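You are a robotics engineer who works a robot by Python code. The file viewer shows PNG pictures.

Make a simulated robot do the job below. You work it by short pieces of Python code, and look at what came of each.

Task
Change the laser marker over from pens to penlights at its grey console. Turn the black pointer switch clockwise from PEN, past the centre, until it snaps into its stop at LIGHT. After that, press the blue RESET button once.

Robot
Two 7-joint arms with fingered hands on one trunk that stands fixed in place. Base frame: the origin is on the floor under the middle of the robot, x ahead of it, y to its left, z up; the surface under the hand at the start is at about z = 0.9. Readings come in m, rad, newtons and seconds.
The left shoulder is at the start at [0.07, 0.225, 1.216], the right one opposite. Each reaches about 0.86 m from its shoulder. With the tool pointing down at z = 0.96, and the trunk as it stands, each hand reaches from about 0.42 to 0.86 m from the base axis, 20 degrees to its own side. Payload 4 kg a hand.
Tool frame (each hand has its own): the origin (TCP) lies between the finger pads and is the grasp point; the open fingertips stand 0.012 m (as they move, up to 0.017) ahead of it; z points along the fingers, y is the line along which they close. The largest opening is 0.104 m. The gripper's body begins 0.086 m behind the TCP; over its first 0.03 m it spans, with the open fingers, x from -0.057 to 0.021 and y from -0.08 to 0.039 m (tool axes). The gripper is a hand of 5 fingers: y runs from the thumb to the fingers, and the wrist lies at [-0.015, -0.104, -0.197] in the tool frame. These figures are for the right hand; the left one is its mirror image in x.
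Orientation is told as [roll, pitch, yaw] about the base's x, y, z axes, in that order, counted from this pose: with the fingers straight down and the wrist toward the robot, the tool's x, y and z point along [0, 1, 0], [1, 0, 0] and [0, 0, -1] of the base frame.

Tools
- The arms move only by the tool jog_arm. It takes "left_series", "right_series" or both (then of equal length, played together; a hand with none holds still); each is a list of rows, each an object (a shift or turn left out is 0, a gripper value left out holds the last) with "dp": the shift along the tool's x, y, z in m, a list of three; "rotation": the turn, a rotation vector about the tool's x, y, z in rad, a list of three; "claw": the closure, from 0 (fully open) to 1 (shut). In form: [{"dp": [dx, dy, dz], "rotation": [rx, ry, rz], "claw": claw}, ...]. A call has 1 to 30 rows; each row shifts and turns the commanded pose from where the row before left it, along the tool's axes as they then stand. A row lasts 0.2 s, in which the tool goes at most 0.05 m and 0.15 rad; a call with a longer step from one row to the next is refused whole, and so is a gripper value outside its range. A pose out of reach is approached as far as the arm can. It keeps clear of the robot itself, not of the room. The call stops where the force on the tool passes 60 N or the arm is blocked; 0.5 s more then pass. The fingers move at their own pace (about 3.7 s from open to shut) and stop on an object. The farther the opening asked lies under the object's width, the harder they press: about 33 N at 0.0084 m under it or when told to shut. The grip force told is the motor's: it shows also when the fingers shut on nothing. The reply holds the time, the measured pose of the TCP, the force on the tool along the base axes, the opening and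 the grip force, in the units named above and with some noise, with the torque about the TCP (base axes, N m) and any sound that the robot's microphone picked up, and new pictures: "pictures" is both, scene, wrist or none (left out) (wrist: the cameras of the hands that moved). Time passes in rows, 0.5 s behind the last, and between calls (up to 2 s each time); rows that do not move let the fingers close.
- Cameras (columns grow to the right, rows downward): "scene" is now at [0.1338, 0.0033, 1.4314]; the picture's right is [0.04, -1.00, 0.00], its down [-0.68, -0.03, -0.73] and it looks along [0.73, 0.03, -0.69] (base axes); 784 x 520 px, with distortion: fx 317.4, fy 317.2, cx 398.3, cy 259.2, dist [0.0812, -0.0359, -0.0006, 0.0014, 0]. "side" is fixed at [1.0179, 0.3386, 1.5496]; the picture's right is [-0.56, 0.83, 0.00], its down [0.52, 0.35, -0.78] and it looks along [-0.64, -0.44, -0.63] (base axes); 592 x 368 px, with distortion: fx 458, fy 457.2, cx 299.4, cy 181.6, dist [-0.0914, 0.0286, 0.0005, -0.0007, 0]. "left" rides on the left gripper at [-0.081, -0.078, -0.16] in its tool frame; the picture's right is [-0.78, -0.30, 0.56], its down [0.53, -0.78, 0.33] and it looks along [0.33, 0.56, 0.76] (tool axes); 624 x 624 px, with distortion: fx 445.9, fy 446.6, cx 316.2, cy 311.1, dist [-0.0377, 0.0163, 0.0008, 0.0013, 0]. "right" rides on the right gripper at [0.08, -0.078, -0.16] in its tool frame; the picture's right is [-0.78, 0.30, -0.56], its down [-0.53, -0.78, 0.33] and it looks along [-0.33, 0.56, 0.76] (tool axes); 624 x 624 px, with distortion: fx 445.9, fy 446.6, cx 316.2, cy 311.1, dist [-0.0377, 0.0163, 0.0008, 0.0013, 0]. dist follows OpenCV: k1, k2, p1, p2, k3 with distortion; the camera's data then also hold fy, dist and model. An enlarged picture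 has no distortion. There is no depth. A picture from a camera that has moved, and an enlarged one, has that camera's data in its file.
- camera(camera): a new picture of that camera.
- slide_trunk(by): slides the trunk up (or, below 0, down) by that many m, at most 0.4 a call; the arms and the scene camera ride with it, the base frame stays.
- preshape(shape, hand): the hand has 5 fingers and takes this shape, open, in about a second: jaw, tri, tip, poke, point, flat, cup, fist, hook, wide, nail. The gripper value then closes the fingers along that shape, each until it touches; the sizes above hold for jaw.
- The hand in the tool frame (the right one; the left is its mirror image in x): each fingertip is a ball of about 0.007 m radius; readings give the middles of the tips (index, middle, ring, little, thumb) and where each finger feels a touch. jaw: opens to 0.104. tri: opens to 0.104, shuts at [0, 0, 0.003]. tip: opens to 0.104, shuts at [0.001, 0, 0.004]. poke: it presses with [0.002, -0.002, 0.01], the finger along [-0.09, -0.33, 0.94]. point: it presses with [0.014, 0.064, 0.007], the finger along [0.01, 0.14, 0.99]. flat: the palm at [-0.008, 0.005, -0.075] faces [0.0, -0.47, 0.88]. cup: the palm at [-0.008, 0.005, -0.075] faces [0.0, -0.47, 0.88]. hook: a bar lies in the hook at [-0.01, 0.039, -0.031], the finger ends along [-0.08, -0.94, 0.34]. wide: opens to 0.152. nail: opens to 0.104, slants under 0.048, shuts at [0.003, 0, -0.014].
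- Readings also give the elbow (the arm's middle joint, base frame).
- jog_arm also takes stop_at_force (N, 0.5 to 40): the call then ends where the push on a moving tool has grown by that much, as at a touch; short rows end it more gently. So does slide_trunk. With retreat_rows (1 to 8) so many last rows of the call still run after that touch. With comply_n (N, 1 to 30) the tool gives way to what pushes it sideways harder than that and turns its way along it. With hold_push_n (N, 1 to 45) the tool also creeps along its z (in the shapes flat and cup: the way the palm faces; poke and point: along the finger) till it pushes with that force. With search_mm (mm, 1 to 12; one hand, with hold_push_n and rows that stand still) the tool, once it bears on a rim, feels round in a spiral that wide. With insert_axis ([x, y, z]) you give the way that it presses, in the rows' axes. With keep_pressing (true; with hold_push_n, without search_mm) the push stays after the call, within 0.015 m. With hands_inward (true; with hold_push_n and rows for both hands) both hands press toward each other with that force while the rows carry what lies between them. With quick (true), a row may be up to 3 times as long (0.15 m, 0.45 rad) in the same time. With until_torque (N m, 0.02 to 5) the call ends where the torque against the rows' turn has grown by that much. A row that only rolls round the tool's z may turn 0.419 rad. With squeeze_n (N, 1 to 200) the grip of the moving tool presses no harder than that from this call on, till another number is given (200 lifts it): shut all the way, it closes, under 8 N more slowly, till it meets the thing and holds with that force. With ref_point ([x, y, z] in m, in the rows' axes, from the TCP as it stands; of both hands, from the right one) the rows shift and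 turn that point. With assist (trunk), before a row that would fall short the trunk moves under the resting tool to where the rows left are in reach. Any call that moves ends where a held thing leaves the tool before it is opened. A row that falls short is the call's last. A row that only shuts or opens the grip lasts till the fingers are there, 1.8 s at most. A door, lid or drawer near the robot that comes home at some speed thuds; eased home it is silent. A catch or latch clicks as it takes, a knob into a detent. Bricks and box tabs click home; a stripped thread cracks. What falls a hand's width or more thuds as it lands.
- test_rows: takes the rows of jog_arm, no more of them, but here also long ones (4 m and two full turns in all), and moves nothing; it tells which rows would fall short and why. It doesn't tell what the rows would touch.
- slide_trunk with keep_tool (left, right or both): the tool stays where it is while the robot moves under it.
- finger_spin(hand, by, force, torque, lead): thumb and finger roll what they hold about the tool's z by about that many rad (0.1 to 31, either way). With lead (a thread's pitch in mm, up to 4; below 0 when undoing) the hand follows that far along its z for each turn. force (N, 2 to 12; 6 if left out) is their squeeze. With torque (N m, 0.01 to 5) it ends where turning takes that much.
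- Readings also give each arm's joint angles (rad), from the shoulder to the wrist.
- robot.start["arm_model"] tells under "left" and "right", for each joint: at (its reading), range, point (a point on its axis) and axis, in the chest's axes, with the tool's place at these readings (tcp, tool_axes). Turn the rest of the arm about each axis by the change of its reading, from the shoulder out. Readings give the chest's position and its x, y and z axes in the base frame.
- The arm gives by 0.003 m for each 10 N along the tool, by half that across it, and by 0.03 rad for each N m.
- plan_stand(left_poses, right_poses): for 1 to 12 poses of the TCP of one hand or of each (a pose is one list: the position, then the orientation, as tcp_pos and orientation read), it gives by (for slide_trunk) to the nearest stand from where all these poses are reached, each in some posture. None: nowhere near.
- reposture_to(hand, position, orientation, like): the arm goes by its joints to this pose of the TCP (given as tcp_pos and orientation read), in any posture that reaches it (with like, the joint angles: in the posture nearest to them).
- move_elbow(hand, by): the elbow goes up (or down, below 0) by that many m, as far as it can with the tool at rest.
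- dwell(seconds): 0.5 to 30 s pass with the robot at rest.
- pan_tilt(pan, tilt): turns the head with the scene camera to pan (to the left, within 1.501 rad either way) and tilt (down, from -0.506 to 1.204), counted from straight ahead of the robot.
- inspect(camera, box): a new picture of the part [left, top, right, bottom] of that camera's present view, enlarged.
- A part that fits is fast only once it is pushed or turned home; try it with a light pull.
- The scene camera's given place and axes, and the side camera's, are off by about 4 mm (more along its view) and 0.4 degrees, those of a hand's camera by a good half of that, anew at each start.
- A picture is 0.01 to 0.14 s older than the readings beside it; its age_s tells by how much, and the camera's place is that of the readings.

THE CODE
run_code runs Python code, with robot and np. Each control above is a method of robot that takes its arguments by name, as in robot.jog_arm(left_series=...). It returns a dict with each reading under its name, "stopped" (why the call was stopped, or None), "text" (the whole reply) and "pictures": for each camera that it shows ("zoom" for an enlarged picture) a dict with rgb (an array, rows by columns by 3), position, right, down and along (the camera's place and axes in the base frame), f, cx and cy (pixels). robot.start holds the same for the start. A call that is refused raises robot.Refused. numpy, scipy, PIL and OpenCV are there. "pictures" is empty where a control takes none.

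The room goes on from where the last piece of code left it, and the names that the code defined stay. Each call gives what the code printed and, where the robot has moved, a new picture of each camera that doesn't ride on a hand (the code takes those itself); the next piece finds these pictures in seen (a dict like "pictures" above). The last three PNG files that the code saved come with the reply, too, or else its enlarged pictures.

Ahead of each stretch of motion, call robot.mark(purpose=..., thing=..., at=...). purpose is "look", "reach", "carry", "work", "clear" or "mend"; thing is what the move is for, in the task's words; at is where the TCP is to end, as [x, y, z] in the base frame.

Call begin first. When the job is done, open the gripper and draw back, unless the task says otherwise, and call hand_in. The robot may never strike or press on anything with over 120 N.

Request:
begin()

```text
The code runs in /workdir/runs/start0.
time: 0.0
left_tcp_pos: [0.5435, 0.2763, 1.252]
left_orientation: [0.0, 0.0, 0.0]
left_contact_force: [-0.4, 1.3, 0.1]
left_ft_torque: [-0.01, 0.0, 0.0]
left_finger_gap: 0.1037
left_finger_force: 0.0
left_shape: jaw
left_fingertips: [[-0.006, 0.0579, 0.0033], [0.0103, 0.0599, 0.0046], [0.0282, 0.0605, 0.0002], [0.0427, 0.0569, -0.0195], [0.0012, -0.0591, 0.0017]]
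left_joint angles: [1.489, 0.778, -0.641, 1.744, 1.107, -1.979, 0.63]
left_elbow: [0.3136, 0.4448, 1.2114]
right_tcp_pos: [0.4733, -0.1863, 1.1715]
right_orientation: [0.0, 0.0, 0.001]
right_contact_force: [-0.3, 0.5, -0.6]
right_ft_torque: [0.05, 0.01, 0.0]
right_finger_gap: 0.1039
right_finger_force: 0.0
right_shape: jaw
right_fingertips: [[0.0065, 0.0577, 0.0033], [-0.0122, 0.059, 0.0045], [-0.0274, 0.0591, 0.0002], [-0.0428, 0.0569, -0.0186], [-0.0003, -0.0589, 0.0022]]
right_joint angles: [1.655, 0.902, -1.11, 2.161, 1.288, -1.758, 1.154]
right_elbow: [0.2858, -0.4705, 1.2431]
trunk travel left (down, up): [-0.711, 0.229]
chest position: [0.0007, 0.0007, 1.2156]
chest axes: [[1.0, 0.0002, -0.0002], [-0.0002, 1.0, 0.0], [0.0002, 0.0, 1.0]]
head pan, tilt: [0.038, 0.756]
at 0 s; pictures: scene, side
```

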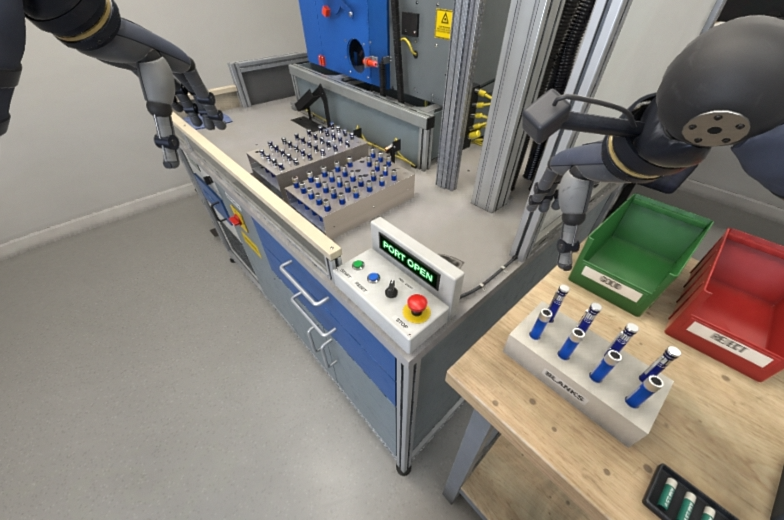

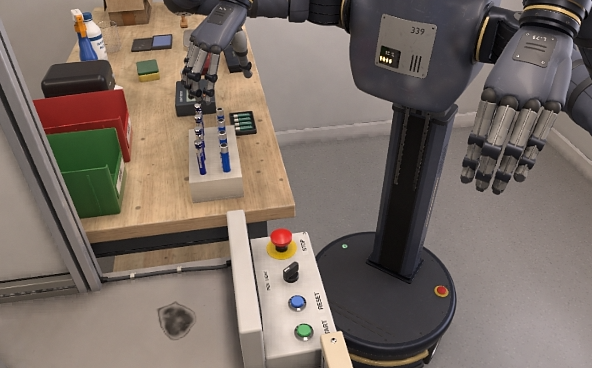

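```python
from PIL import Image
import cv2, json
print(robot.start.keys())
print(robot.start['arm_model'])
a=robot.inspect(camera='scene', box=[325,210,475,360])
b=robot.inspect(camera='side', box=[220,210,370,360])
za=a['pictures']['zoom']; zb=b['pictures']['zoom']
for z in (za,zb):
    print({k:(v if k!='rgb' else v.shape) for k,v in z.items()})
print(a['text'])
Image.fromarray(za['rgb']).save('za.png'); Image.fromarray(zb['rgb']).save('zb.png')
```

```text
dict_keys(['stopped', 'text', 'time', 'left_tcp_pos', 'left_orientation', 'left_contact_force', 'left_ft_torque', 'left_finger_gap', 'left_finger_force', 'left_shape', 'left_fingertips', 'left_joint angles', 'left_elbow', 'right_tcp_pos', 'right_orientation', 'right_contact_force', 'right_ft_torque', 'right_finger_gap', 'right_finger_force', 'right_shape', 'right_fingertips', 'right_joint angles', 'right_elbow', 'trunk travel left (down, up)', 'chest position', 'chest axes', 'head pan, tilt', 'pictures', 'arm_model'])
{'left': {'at': [1.48946, 0.77772, -0.64071, 1.74411, 1.10602, -1.9792, 0.62989], 'range': [[-1.15192, 2.96706], [-0.40143, 2.56563], [-2.56563, 2.56563], [0.03491, 2.51327], [-2.86234, 2.86234], [-2.00713, 2.00713], [-3.00197, 3.00197]], 'point': [[0.0698, 0.155, 0.0001], [0.0698, 0.225, 0.0001], [0.1401, 0.2944, -0.0056], [0.3138, 0.448, -0.0037], [0.3645, 0.4067, 0.0736], [0.439, 0.2928, 0.2345], [0.4721, 0.2928, 0.1906]], 'axis': [[0.0, -1.0, 0.0], [0.0811, 0.0, 0.9967], [-0.7101, -0.7017, 0.0578], [0.5122, -0.5712, -0.6414], [-0.3533, 0.5405, -0.7635], [-0.4702, -0.8082, -0.3546], [-0.6019, -0.0001, 0.7986]], 'slides': [False, False, False, False, False, False, False], 'tcp': [0.5434, 0.2778, 0.0373], 'tool_axes': [[-0.0002, 1.0, 0.0], [1.0, 0.0002, 0.0001], [0.0001, 0.0, -1.0]]}, 'right': {'at':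 [1.65387, 0.90181, -1.10968, 2.16054, 1.28875, -1.75737, 1.15279], 'range': [[-1.15192, 2.96706], [-0.40143, 2.56563], [-2.56563, 2.56563], [0.03491, 2.51327], [-2.86234, 2.86234], [-2.00713, 2.00713], [-3.00197, 3.00197]], 'point': [[0.0698, -0.155, 0.0001], [0.0698, -0.225, 0.0001], [0.131, -0.3027, 0.0052], [0.287, -0.4728, 0.0271], [0.3252, -0.3906, 0.0721], [0.3689, -0.2013, 0.154], [0.402, -0.2013, 0.1101]], 'axis': [[0.0, -1.0, 0.0], [0.0832, 0.0, -0.9965], [0.618, -0.7845, 0.0516], [-0.4224, -0.276, 0.8634], [0.2074, 0.8978, 0.3884], [0.7299, -0.4064, 0.5496], [0.6016, 0.0001, -0.7988]], 'slides': [False, False, False, False, False, False, False], 'tcp': [0.4733, -0.1863, -0.0433], 'tool_axes': [[0.0004, 1.0, 0.0004], [1.0, -0.0004, -0.0003], [-0.0003, 0.0004, -1.0]]}}
{'position': array([0.1338, 0.0033, 1.4314]), 'right': array([ 0.0392, -0.9992,  0.    ]), 'down': array([-0.6849, -0.0269, -0.7282]), 'along': array([ 0.7276,  0.0286, -0.6854]), 'f': 1106.7, 'cx': 386.3, 'cy': 171.3, 'age_s': 0.036, 'rgb': (521, 784, 3)}
{'position': array([1.0179, 0.3386, 1.5496]), 'right': array([-0.5617,  0.8274,  0.    ]), 'down': array([ 0.5209,  0.3536, -0.7769]), 'along': array([-0.6428, -0.4364, -0.6296]), 'f': 1117.5, 'cx': 306.7, 'cy': -69.6, 'age_s': 0.073, 'rgb': (373, 592, 3)}
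3.49 times; it has an f, cx and cy of its own
at 0 s; pictures: za.png, zb.png
```

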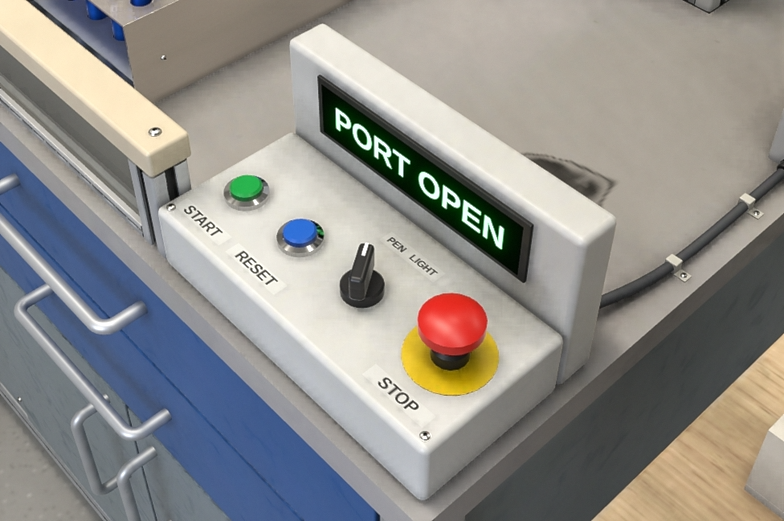

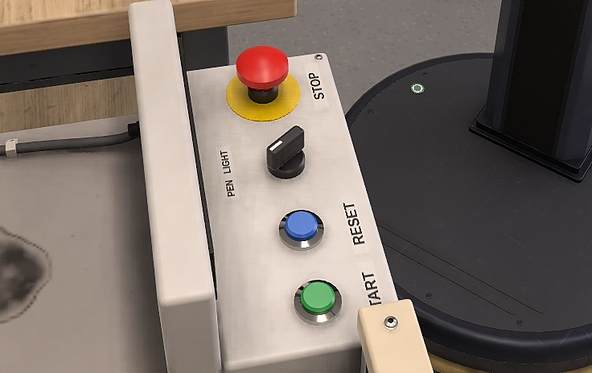

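```python
a2=robot.inspect(camera='scene', box=[340,250,440,330])['pictures']['zoom']
b2=robot.inspect(camera='side', box=[255,245,335,315])['pictures']['zoom']
for z in (a2,b2):
    print({k:(v if k!='rgb' else v.shape) for k,v in z.items()})
Image.fromarray(a2['rgb']).resize((a2['rgb'].shape[1]*2,a2['rgb'].shape[0]*2),Image.BICUBIC).save('za.png'); Image.fromarray(b2['rgb']).resize((b2['rgb'].shape[1]*2,b2['rgb'].shape[0]*2),Image.BICUBIC).save('zb.png')
```

```text
{'position': array([0.1338, 0.0033, 1.4314]), 'right': array([ 0.0392, -0.9992,  0.    ]), 'down': array([-0.6849, -0.0269, -0.7282]), 'along': array([ 0.7276,  0.0286, -0.6854]), 'f': 2069.6, 'cx': 446.0, 'cy': 59.9, 'age_s': 0.036, 'rgb': (521, 784, 3)}
{'position': array([1.0179, 0.3386, 1.5496]), 'right': array([-0.5617,  0.8274,  0.    ]), 'down': array([ 0.5209,  0.3536, -0.7769]), 'along': array([-0.6428, -0.4364, -0.6296]), 'f': 2405.6, 'cx': 319.1, 'cy': -334.2, 'age_s': 0.073, 'rgb': (373, 592, 3)}
at 0 s; pictures: za.png, zb.png
```

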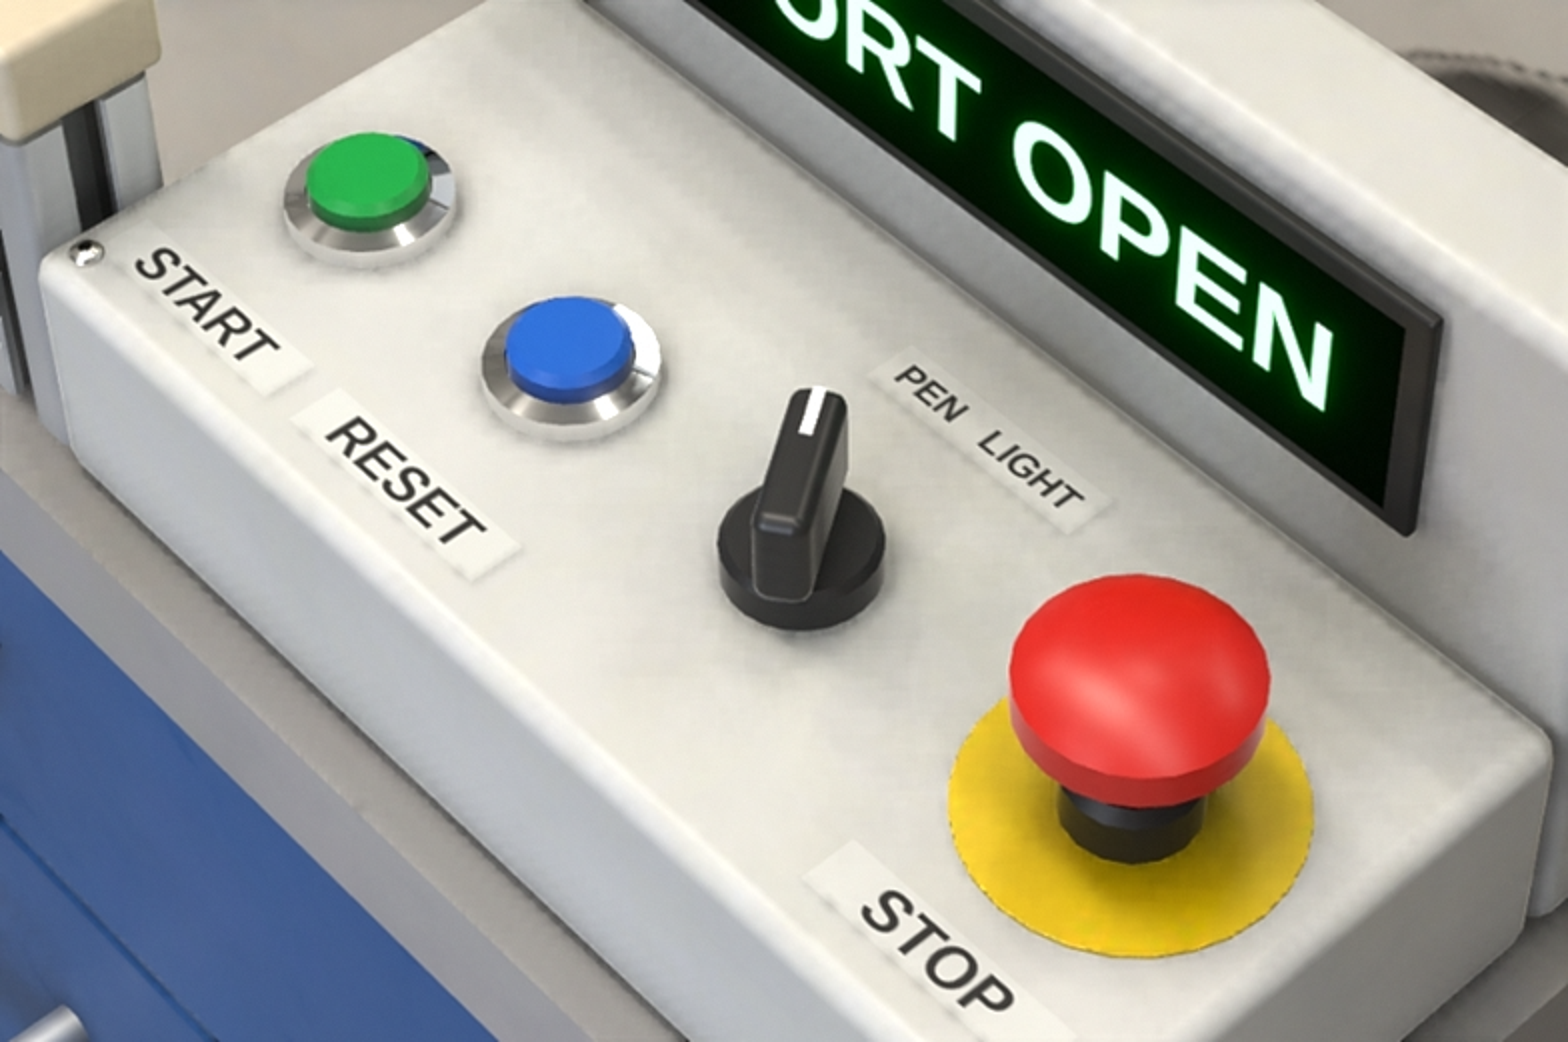

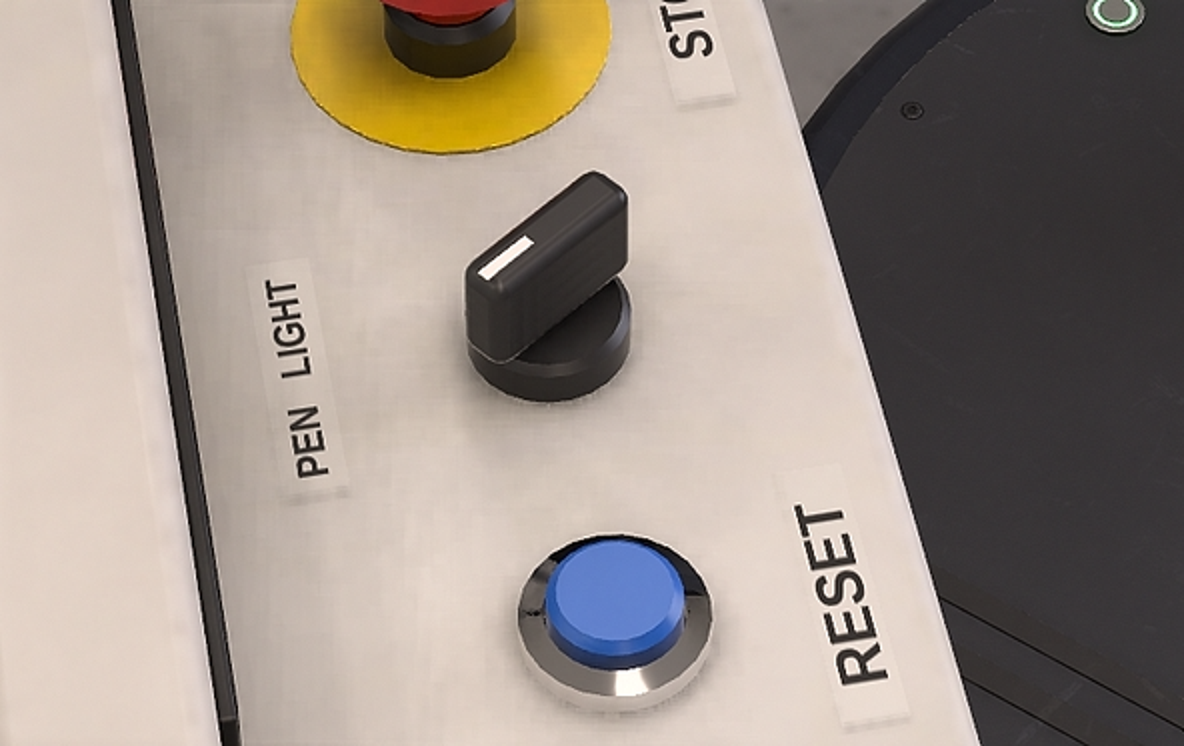

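```python
np.set_printoptions(precision=4, suppress=True)
def ray(c,u,v,s=1):
    u=(u+0.5)/s-0.5; v=(v+0.5)/s-0.5
    d=c['along']+c['right']*(u-c['cx'])/c['f']+c['down']*(v-c['cy'])/c['f']
    return np.array(c['position']),d/np.linalg.norm(d)
def tri(*rs):
    A=np.zeros((3,3));b=np.zeros(3)
    for o,d in rs:
        M=np.eye(3)-np.outer(d,d);A+=M;b+=M@o
    p=np.linalg.solve(A,b)
    return p,[round(float(np.linalg.norm(np.cross(p-o,d))),4) for o,d in rs]
def onz(r,z):
    o,d=r; return o+d*(z-o[2])/d[2]
def proj(c,p,s=1):
    q=np.array(p)-c['position']; zz=q@c['along']
    return (np.array([c['cx']+c['f']*(q@c['right'])/zz, c['cy']+c['f']*(q@c['down'])/zz])+0.5)*s-0.5
P={}
for n,pa,pb in [('blue',(569,342),(615,590)),('mark_out',(819,388),(484,275)),('mark_in',(806,434),(529,240)),
 ('yellow',(1130,805),(450,38)),('P_pen',(908,376),(312,470)),('T_light',(1070,497),(282,286)),('R',(346,434),(862,675)),('T_reset',(472,531),(818,517))]:
    P[n],e=tri(ray(a2,*pa,2),ray(b2,*pb,2)); print(n,P[n],e)
for n,pa,pb in [('green',(246,185),(318,295)),('blue1',(300,230),(301,223)),('red',(452,314),(262,61)),('screw_stop',(425,435),(319,57)),('screw_rail',(155,131),(391,321)),
  ('disp_top_green_front',(291,40),(213,298)),('disp_top_green_back',(323,24),(160,303)),('disp_top_red_front',(585,243),(171,-2)),('disp_top_red_back',(615,214),(129,3))]:
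    P[n],e=tri(ray(za,*pa),ray(zb,*pb)); print(n,P[n],e)
```

```text
blue [0.6304 0.0755 0.9106] [0.0039, 0.0039]
mark_out [0.6031 0.0305 0.93  ] [0.0037, 0.0037]
mark_in [0.5928 0.0321 0.9299] [0.0036, 0.0036]
yellow [ 0.5421 -0.0218  0.9002] [0.0035, 0.0035]
P_pen [0.6335 0.0167 0.9013] [0.0039, 0.0039]
T_light [ 0.6058 -0.0115  0.9016] [0.0033, 0.0033]
R [0.6157 0.1132 0.9011] [0.004, 0.004]
T_reset [0.5941 0.0899 0.901 ] [0.0029, 0.0029]
green [0.6708 0.1161 0.911 ] [0.0037, 0.0037]
blue1 [0.6308 0.0755 0.9106] [0.0038, 0.0038]
red [ 0.5423 -0.0215  0.9375] [0.0034, 0.0034]
screw_stop [ 0.4845 -0.0077  0.9014] [0.0034, 0.0034]
screw_rail [0.6811 0.1749 0.9483] [0.0035, 0.0035]
disp_top_green_front [0.7438 0.0901 0.979 ] [0.0025, 0.0025]
disp_top_green_back [0.7636 0.0686 0.9795] [0.0038, 0.0038]
disp_top_red_front [ 0.5608 -0.0928  0.9799] [0.0022, 0.0022]
disp_top_red_back [ 0.5839 -0.1128  0.9811] [0.0034, 0.0034]
at 0 s; pictures: none, as the robot has not moved
```

```python
r0=robot.camera(camera='right')['pictures']['right']; l0=robot.camera(camera='left')['pictures']['left']
for z in (r0,l0):
    print({k:(v if k!='rgb' else v.shape) for k,v in z.items()})
    print(proj(z,[0.589,0.032,0.93]),proj(z,P['blue']))
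Image.fromarray(r0['rgb']).save('r0.png'); Image.fromarray(l0['rgb']).save('l0.png')
```

```text
{'position': array([ 0.3953, -0.1058,  1.3319]), 'right': array([ 0.2957, -0.7763,  0.5567]), 'down': array([-0.7772, -0.5343, -0.3323]), 'along': array([ 0.5555, -0.3344, -0.7614]), 'f': 445.9, 'cx': 316.2, 'cy': 311.1, 'fy': 446.6, 'dist': array([-0.0377,  0.0163,  0.0008,  0.0013,  0.    ]), 'model': 'radial', 'age_s': 0.019, 'rgb': (624, 624, 3)}
[-15.5434 201.1572] [-32.6866 151.8985]
{'position': array([0.4659, 0.1989, 1.414 ]), 'right': array([-0.2963, -0.7757, -0.5574]), 'down': array([-0.7759,  0.5357, -0.3331]), 'along': array([ 0.5569,  0.3338, -0.7606]), 'f': 445.9, 'cx': 316.2, 'cy': 311.1, 'fy': 446.6, 'dist': array([-0.0377,  0.0163,  0.0008,  0.0013,  0.    ]), 'model': 'radial', 'age_s': 0.05, 'rgb': (624, 624, 3)}
[740.7958 283.3596] [653.3743 284.3003]
at 0 s; pictures: r0.png, l0.png
```

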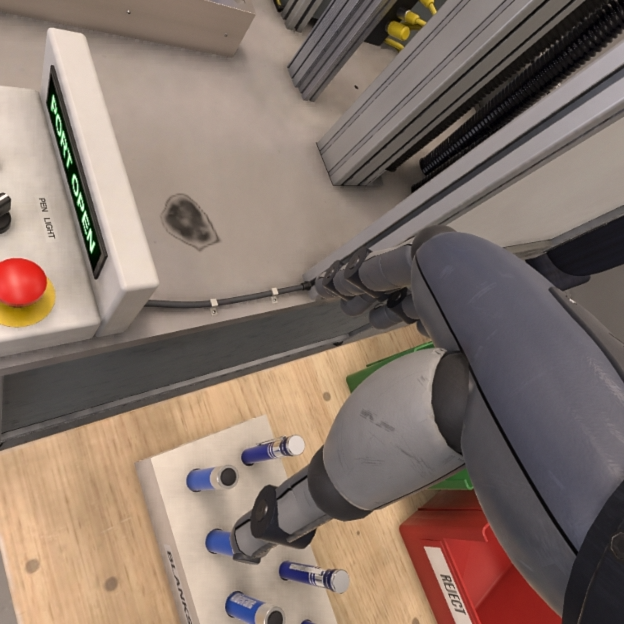

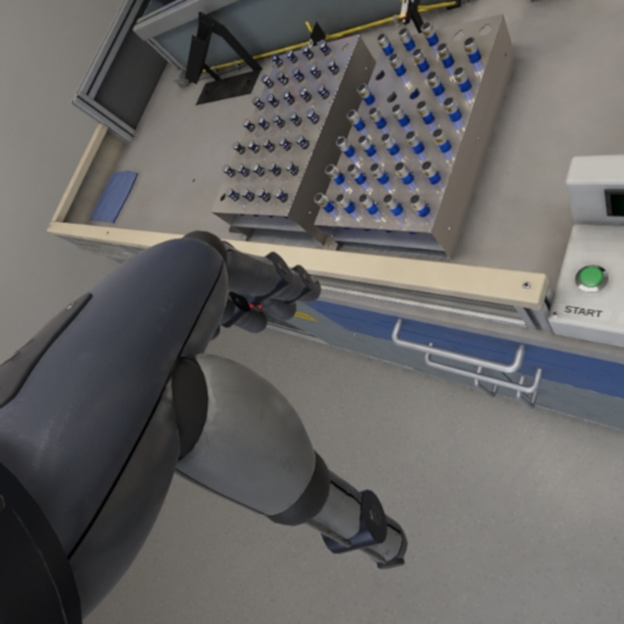

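```python
rz0=robot.inspect(camera='right', box=[0,170,170,340])['pictures']['zoom']
lz0=robot.inspect(camera='left', box=[504,220,624,340])['pictures']['zoom']
for z in (rz0,lz0):
    print({k:(v if k!='rgb' else v.shape) for k,v in z.items()})
def save(z,n,s=2,pts=None):
    im=cv2.resize(z['rgb'],None,fx=s,fy=s,interpolation=cv2.INTER_CUBIC)
    if pts is not None:
        for p in pts:
            u,v=proj(z,p,s); cv2.drawMarker(im,(int(round(u)),int(round(v))),(255,0,255),cv2.MARKER_CROSS,10,1)
    Image.fromarray(im).save(n)
save(rz0,'r0.png',2,P.values()); save(lz0,'l0.png',1,P.values())
```

```text
{'position': array([ 0.3953, -0.1058,  1.3319]), 'right': array([ 0.2957, -0.7763,  0.5567]), 'down': array([-0.7772, -0.5343, -0.3323]), 'along': array([ 0.5555, -0.3344, -0.7614]), 'f': 1581.6, 'cx': 1145.2, 'cy': 515.3, 'age_s': 0.019, 'rgb': (624, 624, 3)}
{'position': array([0.4659, 0.1989, 1.414 ]), 'right': array([-0.2963, -0.7757, -0.5574]), 'down': array([-0.7759,  0.5357, -0.3331]), 'along': array([ 0.5569,  0.3338, -0.7606]), 'f': 2259.1, 'cx': -956.1, 'cy': 472.4, 'age_s': 0.05, 'rgb': (624, 624, 3)}
at 0 s; pictures: r0.png, l0.png
```

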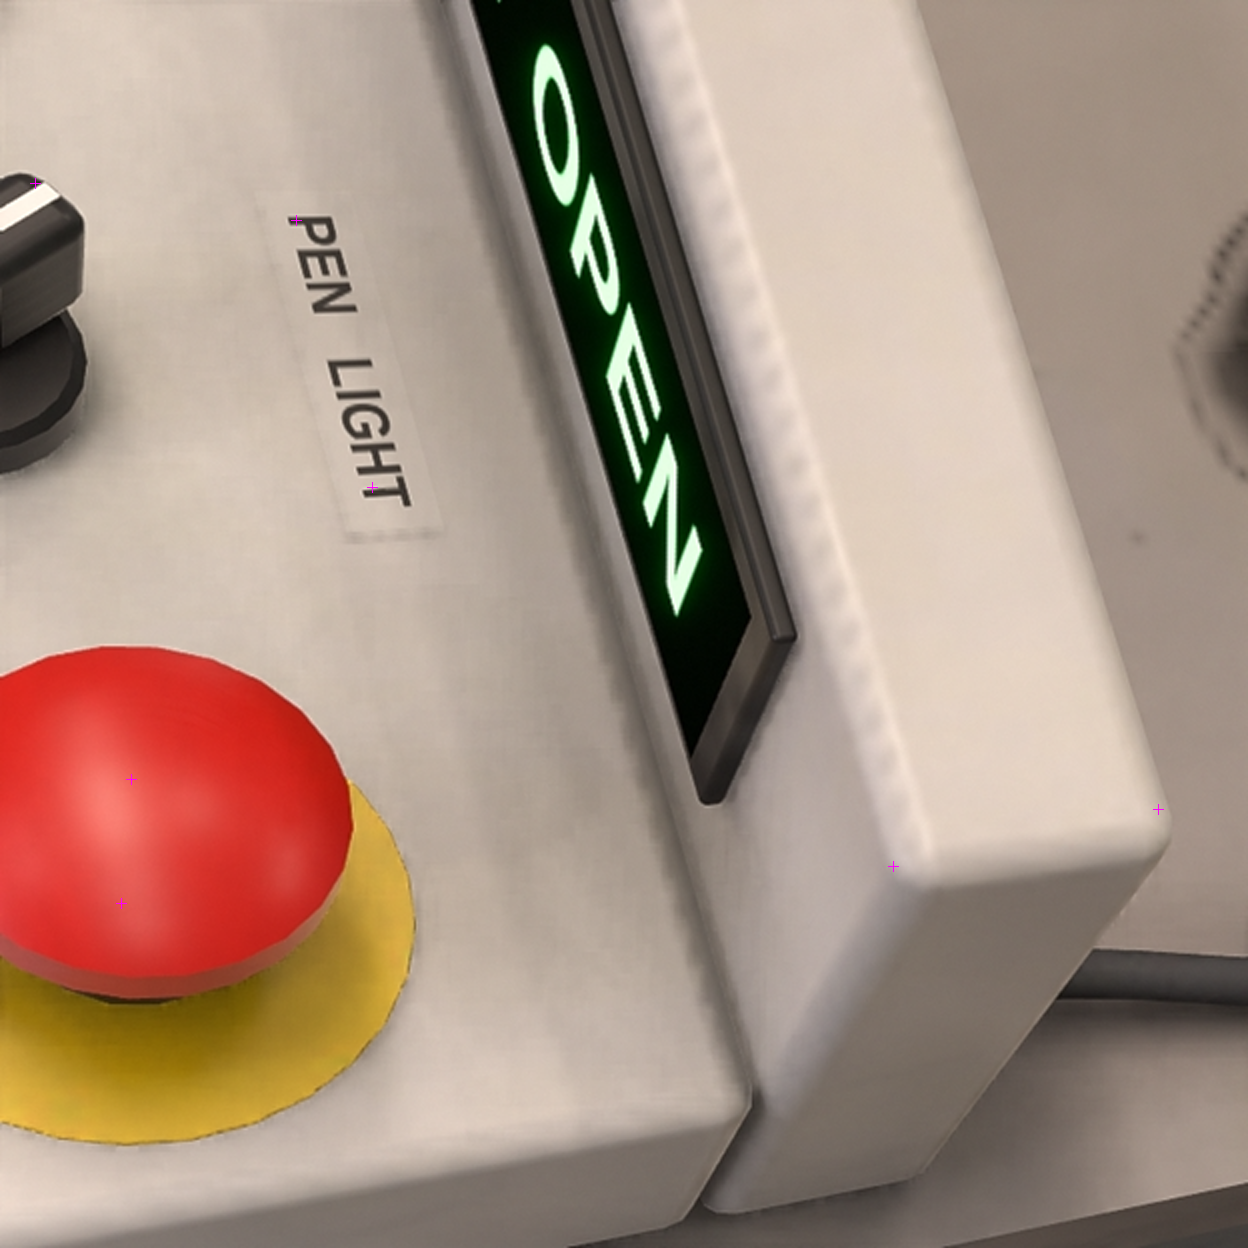

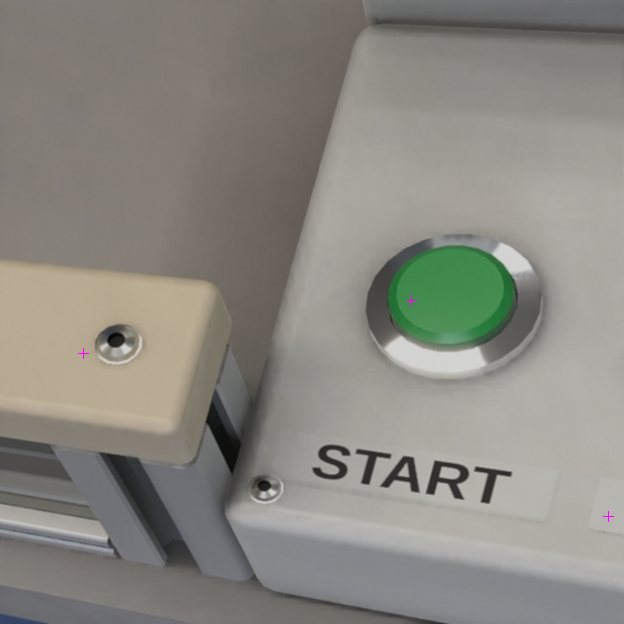

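```python
from scipy.spatial.transform import Rotation as Rot, Slerp
for c,p,q in [(a2,(819,390),(779,521)),(b2,(482,277),(607,181))]:
    A=onz(ray(c,*p,2),0.93);B=onz(ray(c,*q,2),0.93);d=A-B
    print((A+B)/2,np.linalg.norm(d),np.degrees(np.arctan2(d[1],d[0])))
print('width',np.linalg.norm(onz(ray(a2,752,520,2),0.928)-onz(ray(a2,811,530,2),0.928)), 'base dia',np.linalg.norm(onz(ray(a2,717,545,2),0.908)-onz(ray(a2,886,545,2),0.908)))
for c,g,r in [(za,(246,185),(450,355)),(zb,(318,295),(263,97))]:
    d=onz(ray(c,*g),0.911)-onz(ray(c,*r),0.901); print('row',np.degrees(np.arctan2(d[1],d[0])))
R0=np.array([[0,1,0],[1,0,0],[0,0,-1.]]).T
def Rof(o): return Rot.from_euler('xyz',o).as_matrix()@R0
def Ryaw(deg): return Rof([0,0,np.radians(deg)])
cmd={'p':np.array(robot.start['right_tcp_pos']),'R':Rof([0,0,0.0005])}
def mkrows(poses,p=None,R=None):
    p=cmd['p'] if p is None else p; R=cmd['R'] if R is None else R
    rows=[]
    for t in poses:
        q,S=np.array(t[0]),t[1]
        r={'dp':(R.T@(q-p)).tolist(),'rotation':Rot.from_matrix(R.T@S).as_rotvec().tolist()}
        if len(t)>2 and t[2] is not None: r['claw']=float(t[2])
        rows.append(r);p,R=q,S
    return rows
K=np.array([0.587,0.030,0.93])
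t=robot.test_rows(right_series=mkrows([([K[0],K[1],0.99],Ryaw(82)),([K[0],K[1],0.922],Ryaw(82)),([K[0],K[1],0.922],Ryaw(45)),([K[0],K[1],0.922],Ryaw(-10)),([K[0],K[1],0.98],Ryaw(10)),([0.63,0.073,0.96],Ryaw(10)),([0.63,0.073,0.915],Ryaw(10))]))
print(t['text'])
```

```text
[0.5862 0.0363 0.93  ] 0.029276531112908663 -9.655032691417526
[0.59   0.0293 0.93  ] 0.029056758866026624 -10.63357536206892
width 0.009759238721687255 base dia 0.028113196700396723
row 46.75748682508745
row 47.03379531519003
every row is in reach
right fingertips at the last pose, as now bent (base frame): [[0.686, 0.089, 0.913], [0.69, 0.072, 0.912], [0.693, 0.056, 0.916], [0.694, 0.04, 0.935], [0.572, 0.063, 0.914]]
at 0 s; pictures: scene, side
```

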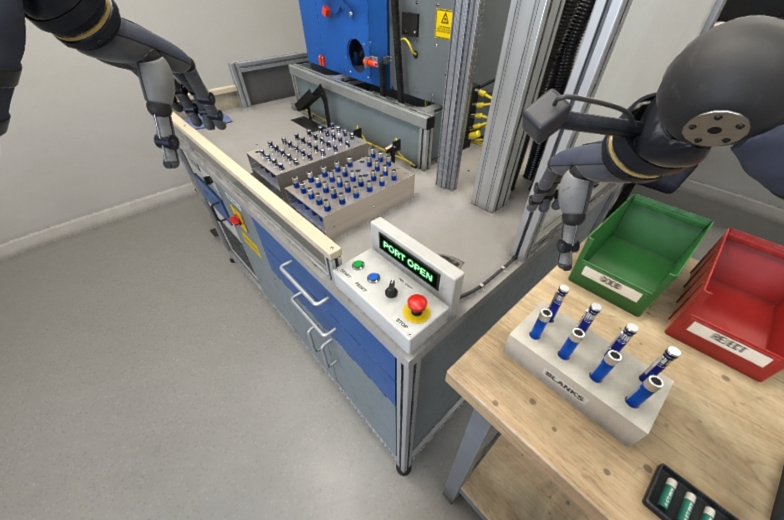

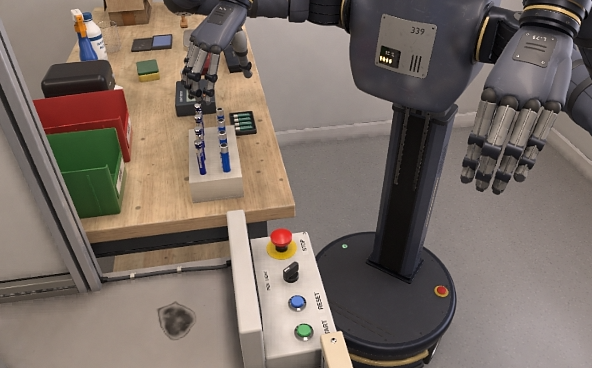

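```python
def go(poses,**kw):
    r=robot.jog_arm(right_series=mkrows(poses),**kw)
    if r['stopped'] is None:
        cmd['p']=np.array(poses[-1][0]);cmd['R']=poses[-1][1]
    else:
        cmd['p']=np.array(r['right_tcp_pos']);cmd['R']=Rof(r['right_orientation'])
    print('\n'.join(l for l in r['text'].split('\n') if not l.startswith(('left','chest','head','trunk'))))
    return r
robot.mark(purpose='reach',thing='black pointer switch',at=[0.587,0.030,0.923])
r=robot.preshape(shape='tri',hand='right'); print(r['right_fingertips'])
p0=cmd['p'].copy(); p2=np.array([K[0],K[1],0.985]); p1=np.array([K[0]-0.01,K[1]-0.005,1.12])
N=15; poses=[]
for i in range(1,N+1):
    u=i/N; s=u*u*(3-2*u)
    poses.append(((1-s)**2*p0+2*s*(1-s)*p1+s*s*p2,Ryaw(80*s),0.65))
print(max(np.linalg.norm(x['dp']) for x in mkrows(poses)),max(np.linalg.norm(x['rotation']) for x in mkrows(poses)))
r1=go(poses,pictures='wrist')
w1=r1['pictures']['right']; save(w1,'w1.png',2,[K,P['blue'],P['red']])
```

```text
[[0.009, 0.0574, 0.0034], [-0.0084, 0.0589, 0.0044], [-0.0253, -0.0077, -0.0509], [-0.0364, -0.0085, -0.0551], [-0.0003, -0.0589, 0.0022]]
0.03397103378124569 0.1394194863222732
time: 4.3
right_tcp_pos: [0.5871, 0.0302, 0.985]
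right_orientation: [-0.004, 0.004, 1.396]
right_contact_force: [0.5, -0.2, 0.4]
right_ft_torque: [-0.03, 0.02, -0.01]
right_finger_gap: 0.0359
right_finger_force: 0.0
right_shape: tri
right_fingertips: [[0.0089, 0.0252, 0.0039], [-0.0093, 0.0247, 0.0048], [-0.025, -0.0076, -0.0552], [-0.0364, -0.0087, -0.0625], [0.0002, -0.0258, 0.0025]]
right_joint angles: [1.292, 0.302, -1.211, 1.29, 1.539, -1.18, -0.522]
right_elbow: [0.3807, -0.3049, 1.1325]
right joints allow a turn about the tool's z of: [2.967, -1.047]
at 4 s; pictures: scene, side, w1.png
```

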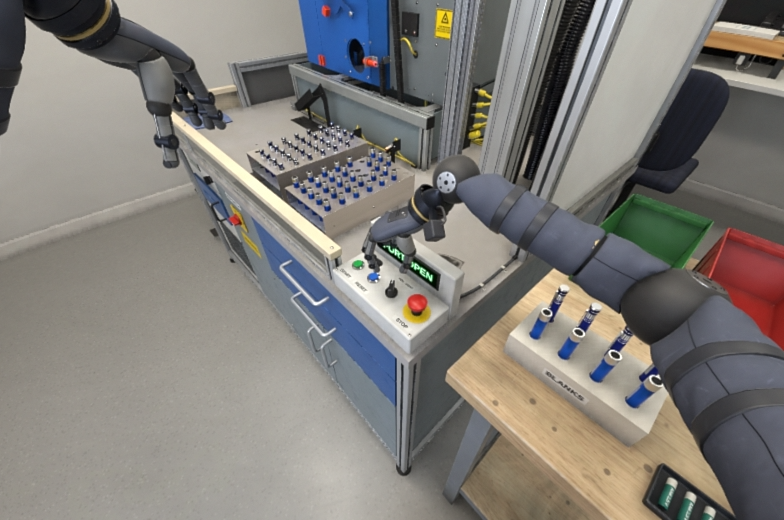

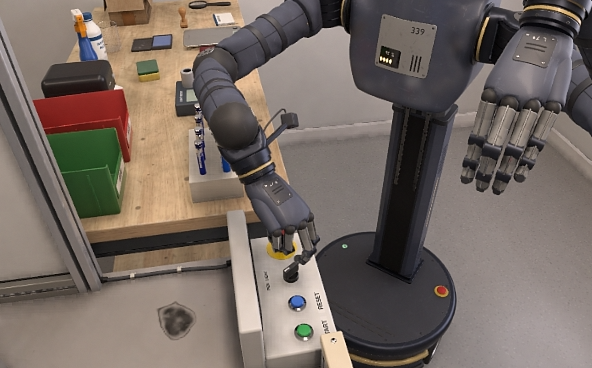

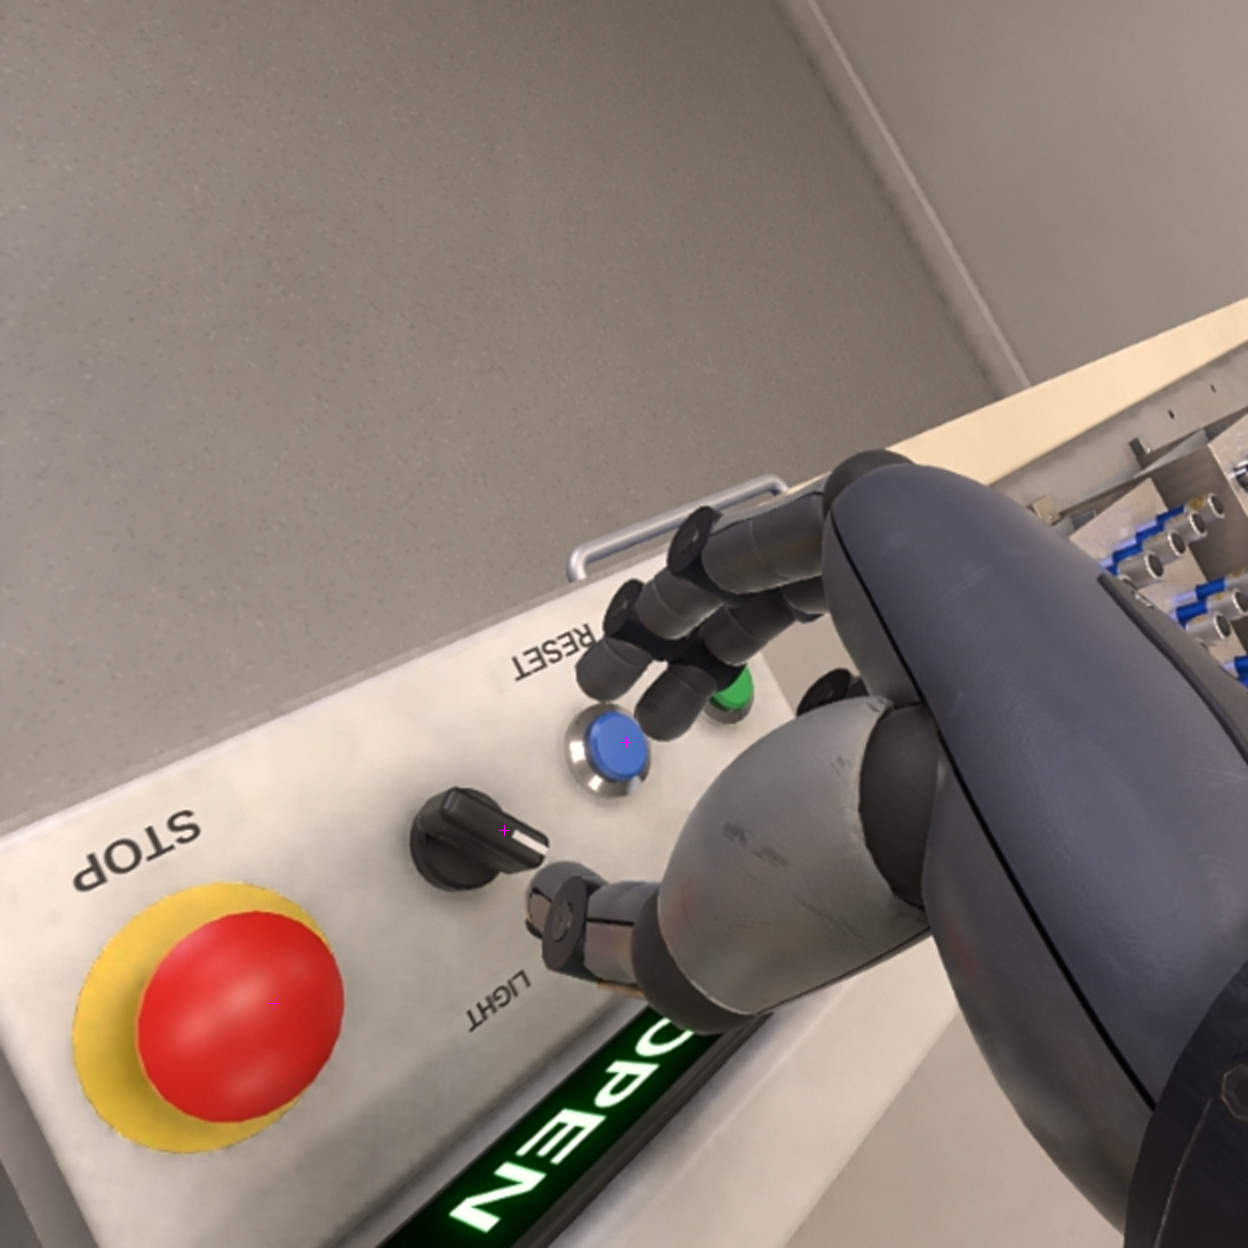

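```python
rz1=robot.inspect(camera='right', box=[190,315,350,475])['pictures']['zoom']
sz1=robot.inspect(camera='side', box=[210,170,360,320])['pictures']['zoom']
cz1=robot.inspect(camera='scene', box=[340,210,450,320])['pictures']['zoom']
Rm=Rof(r1['right_orientation']); pm=np.array(r1['right_tcp_pos'])
tips=[pm+Rm@np.array(t) for t in r1['right_fingertips']]
save(rz1,'a.png',2,[K,P['blue']]+tips); save(sz1,'b.png',3,[K,P['blue']]+tips); save(cz1,'c.png',2,[K,P['blue']]+tips)
```

```text
at 4 s; pictures: a.png, b.png, c.png
```

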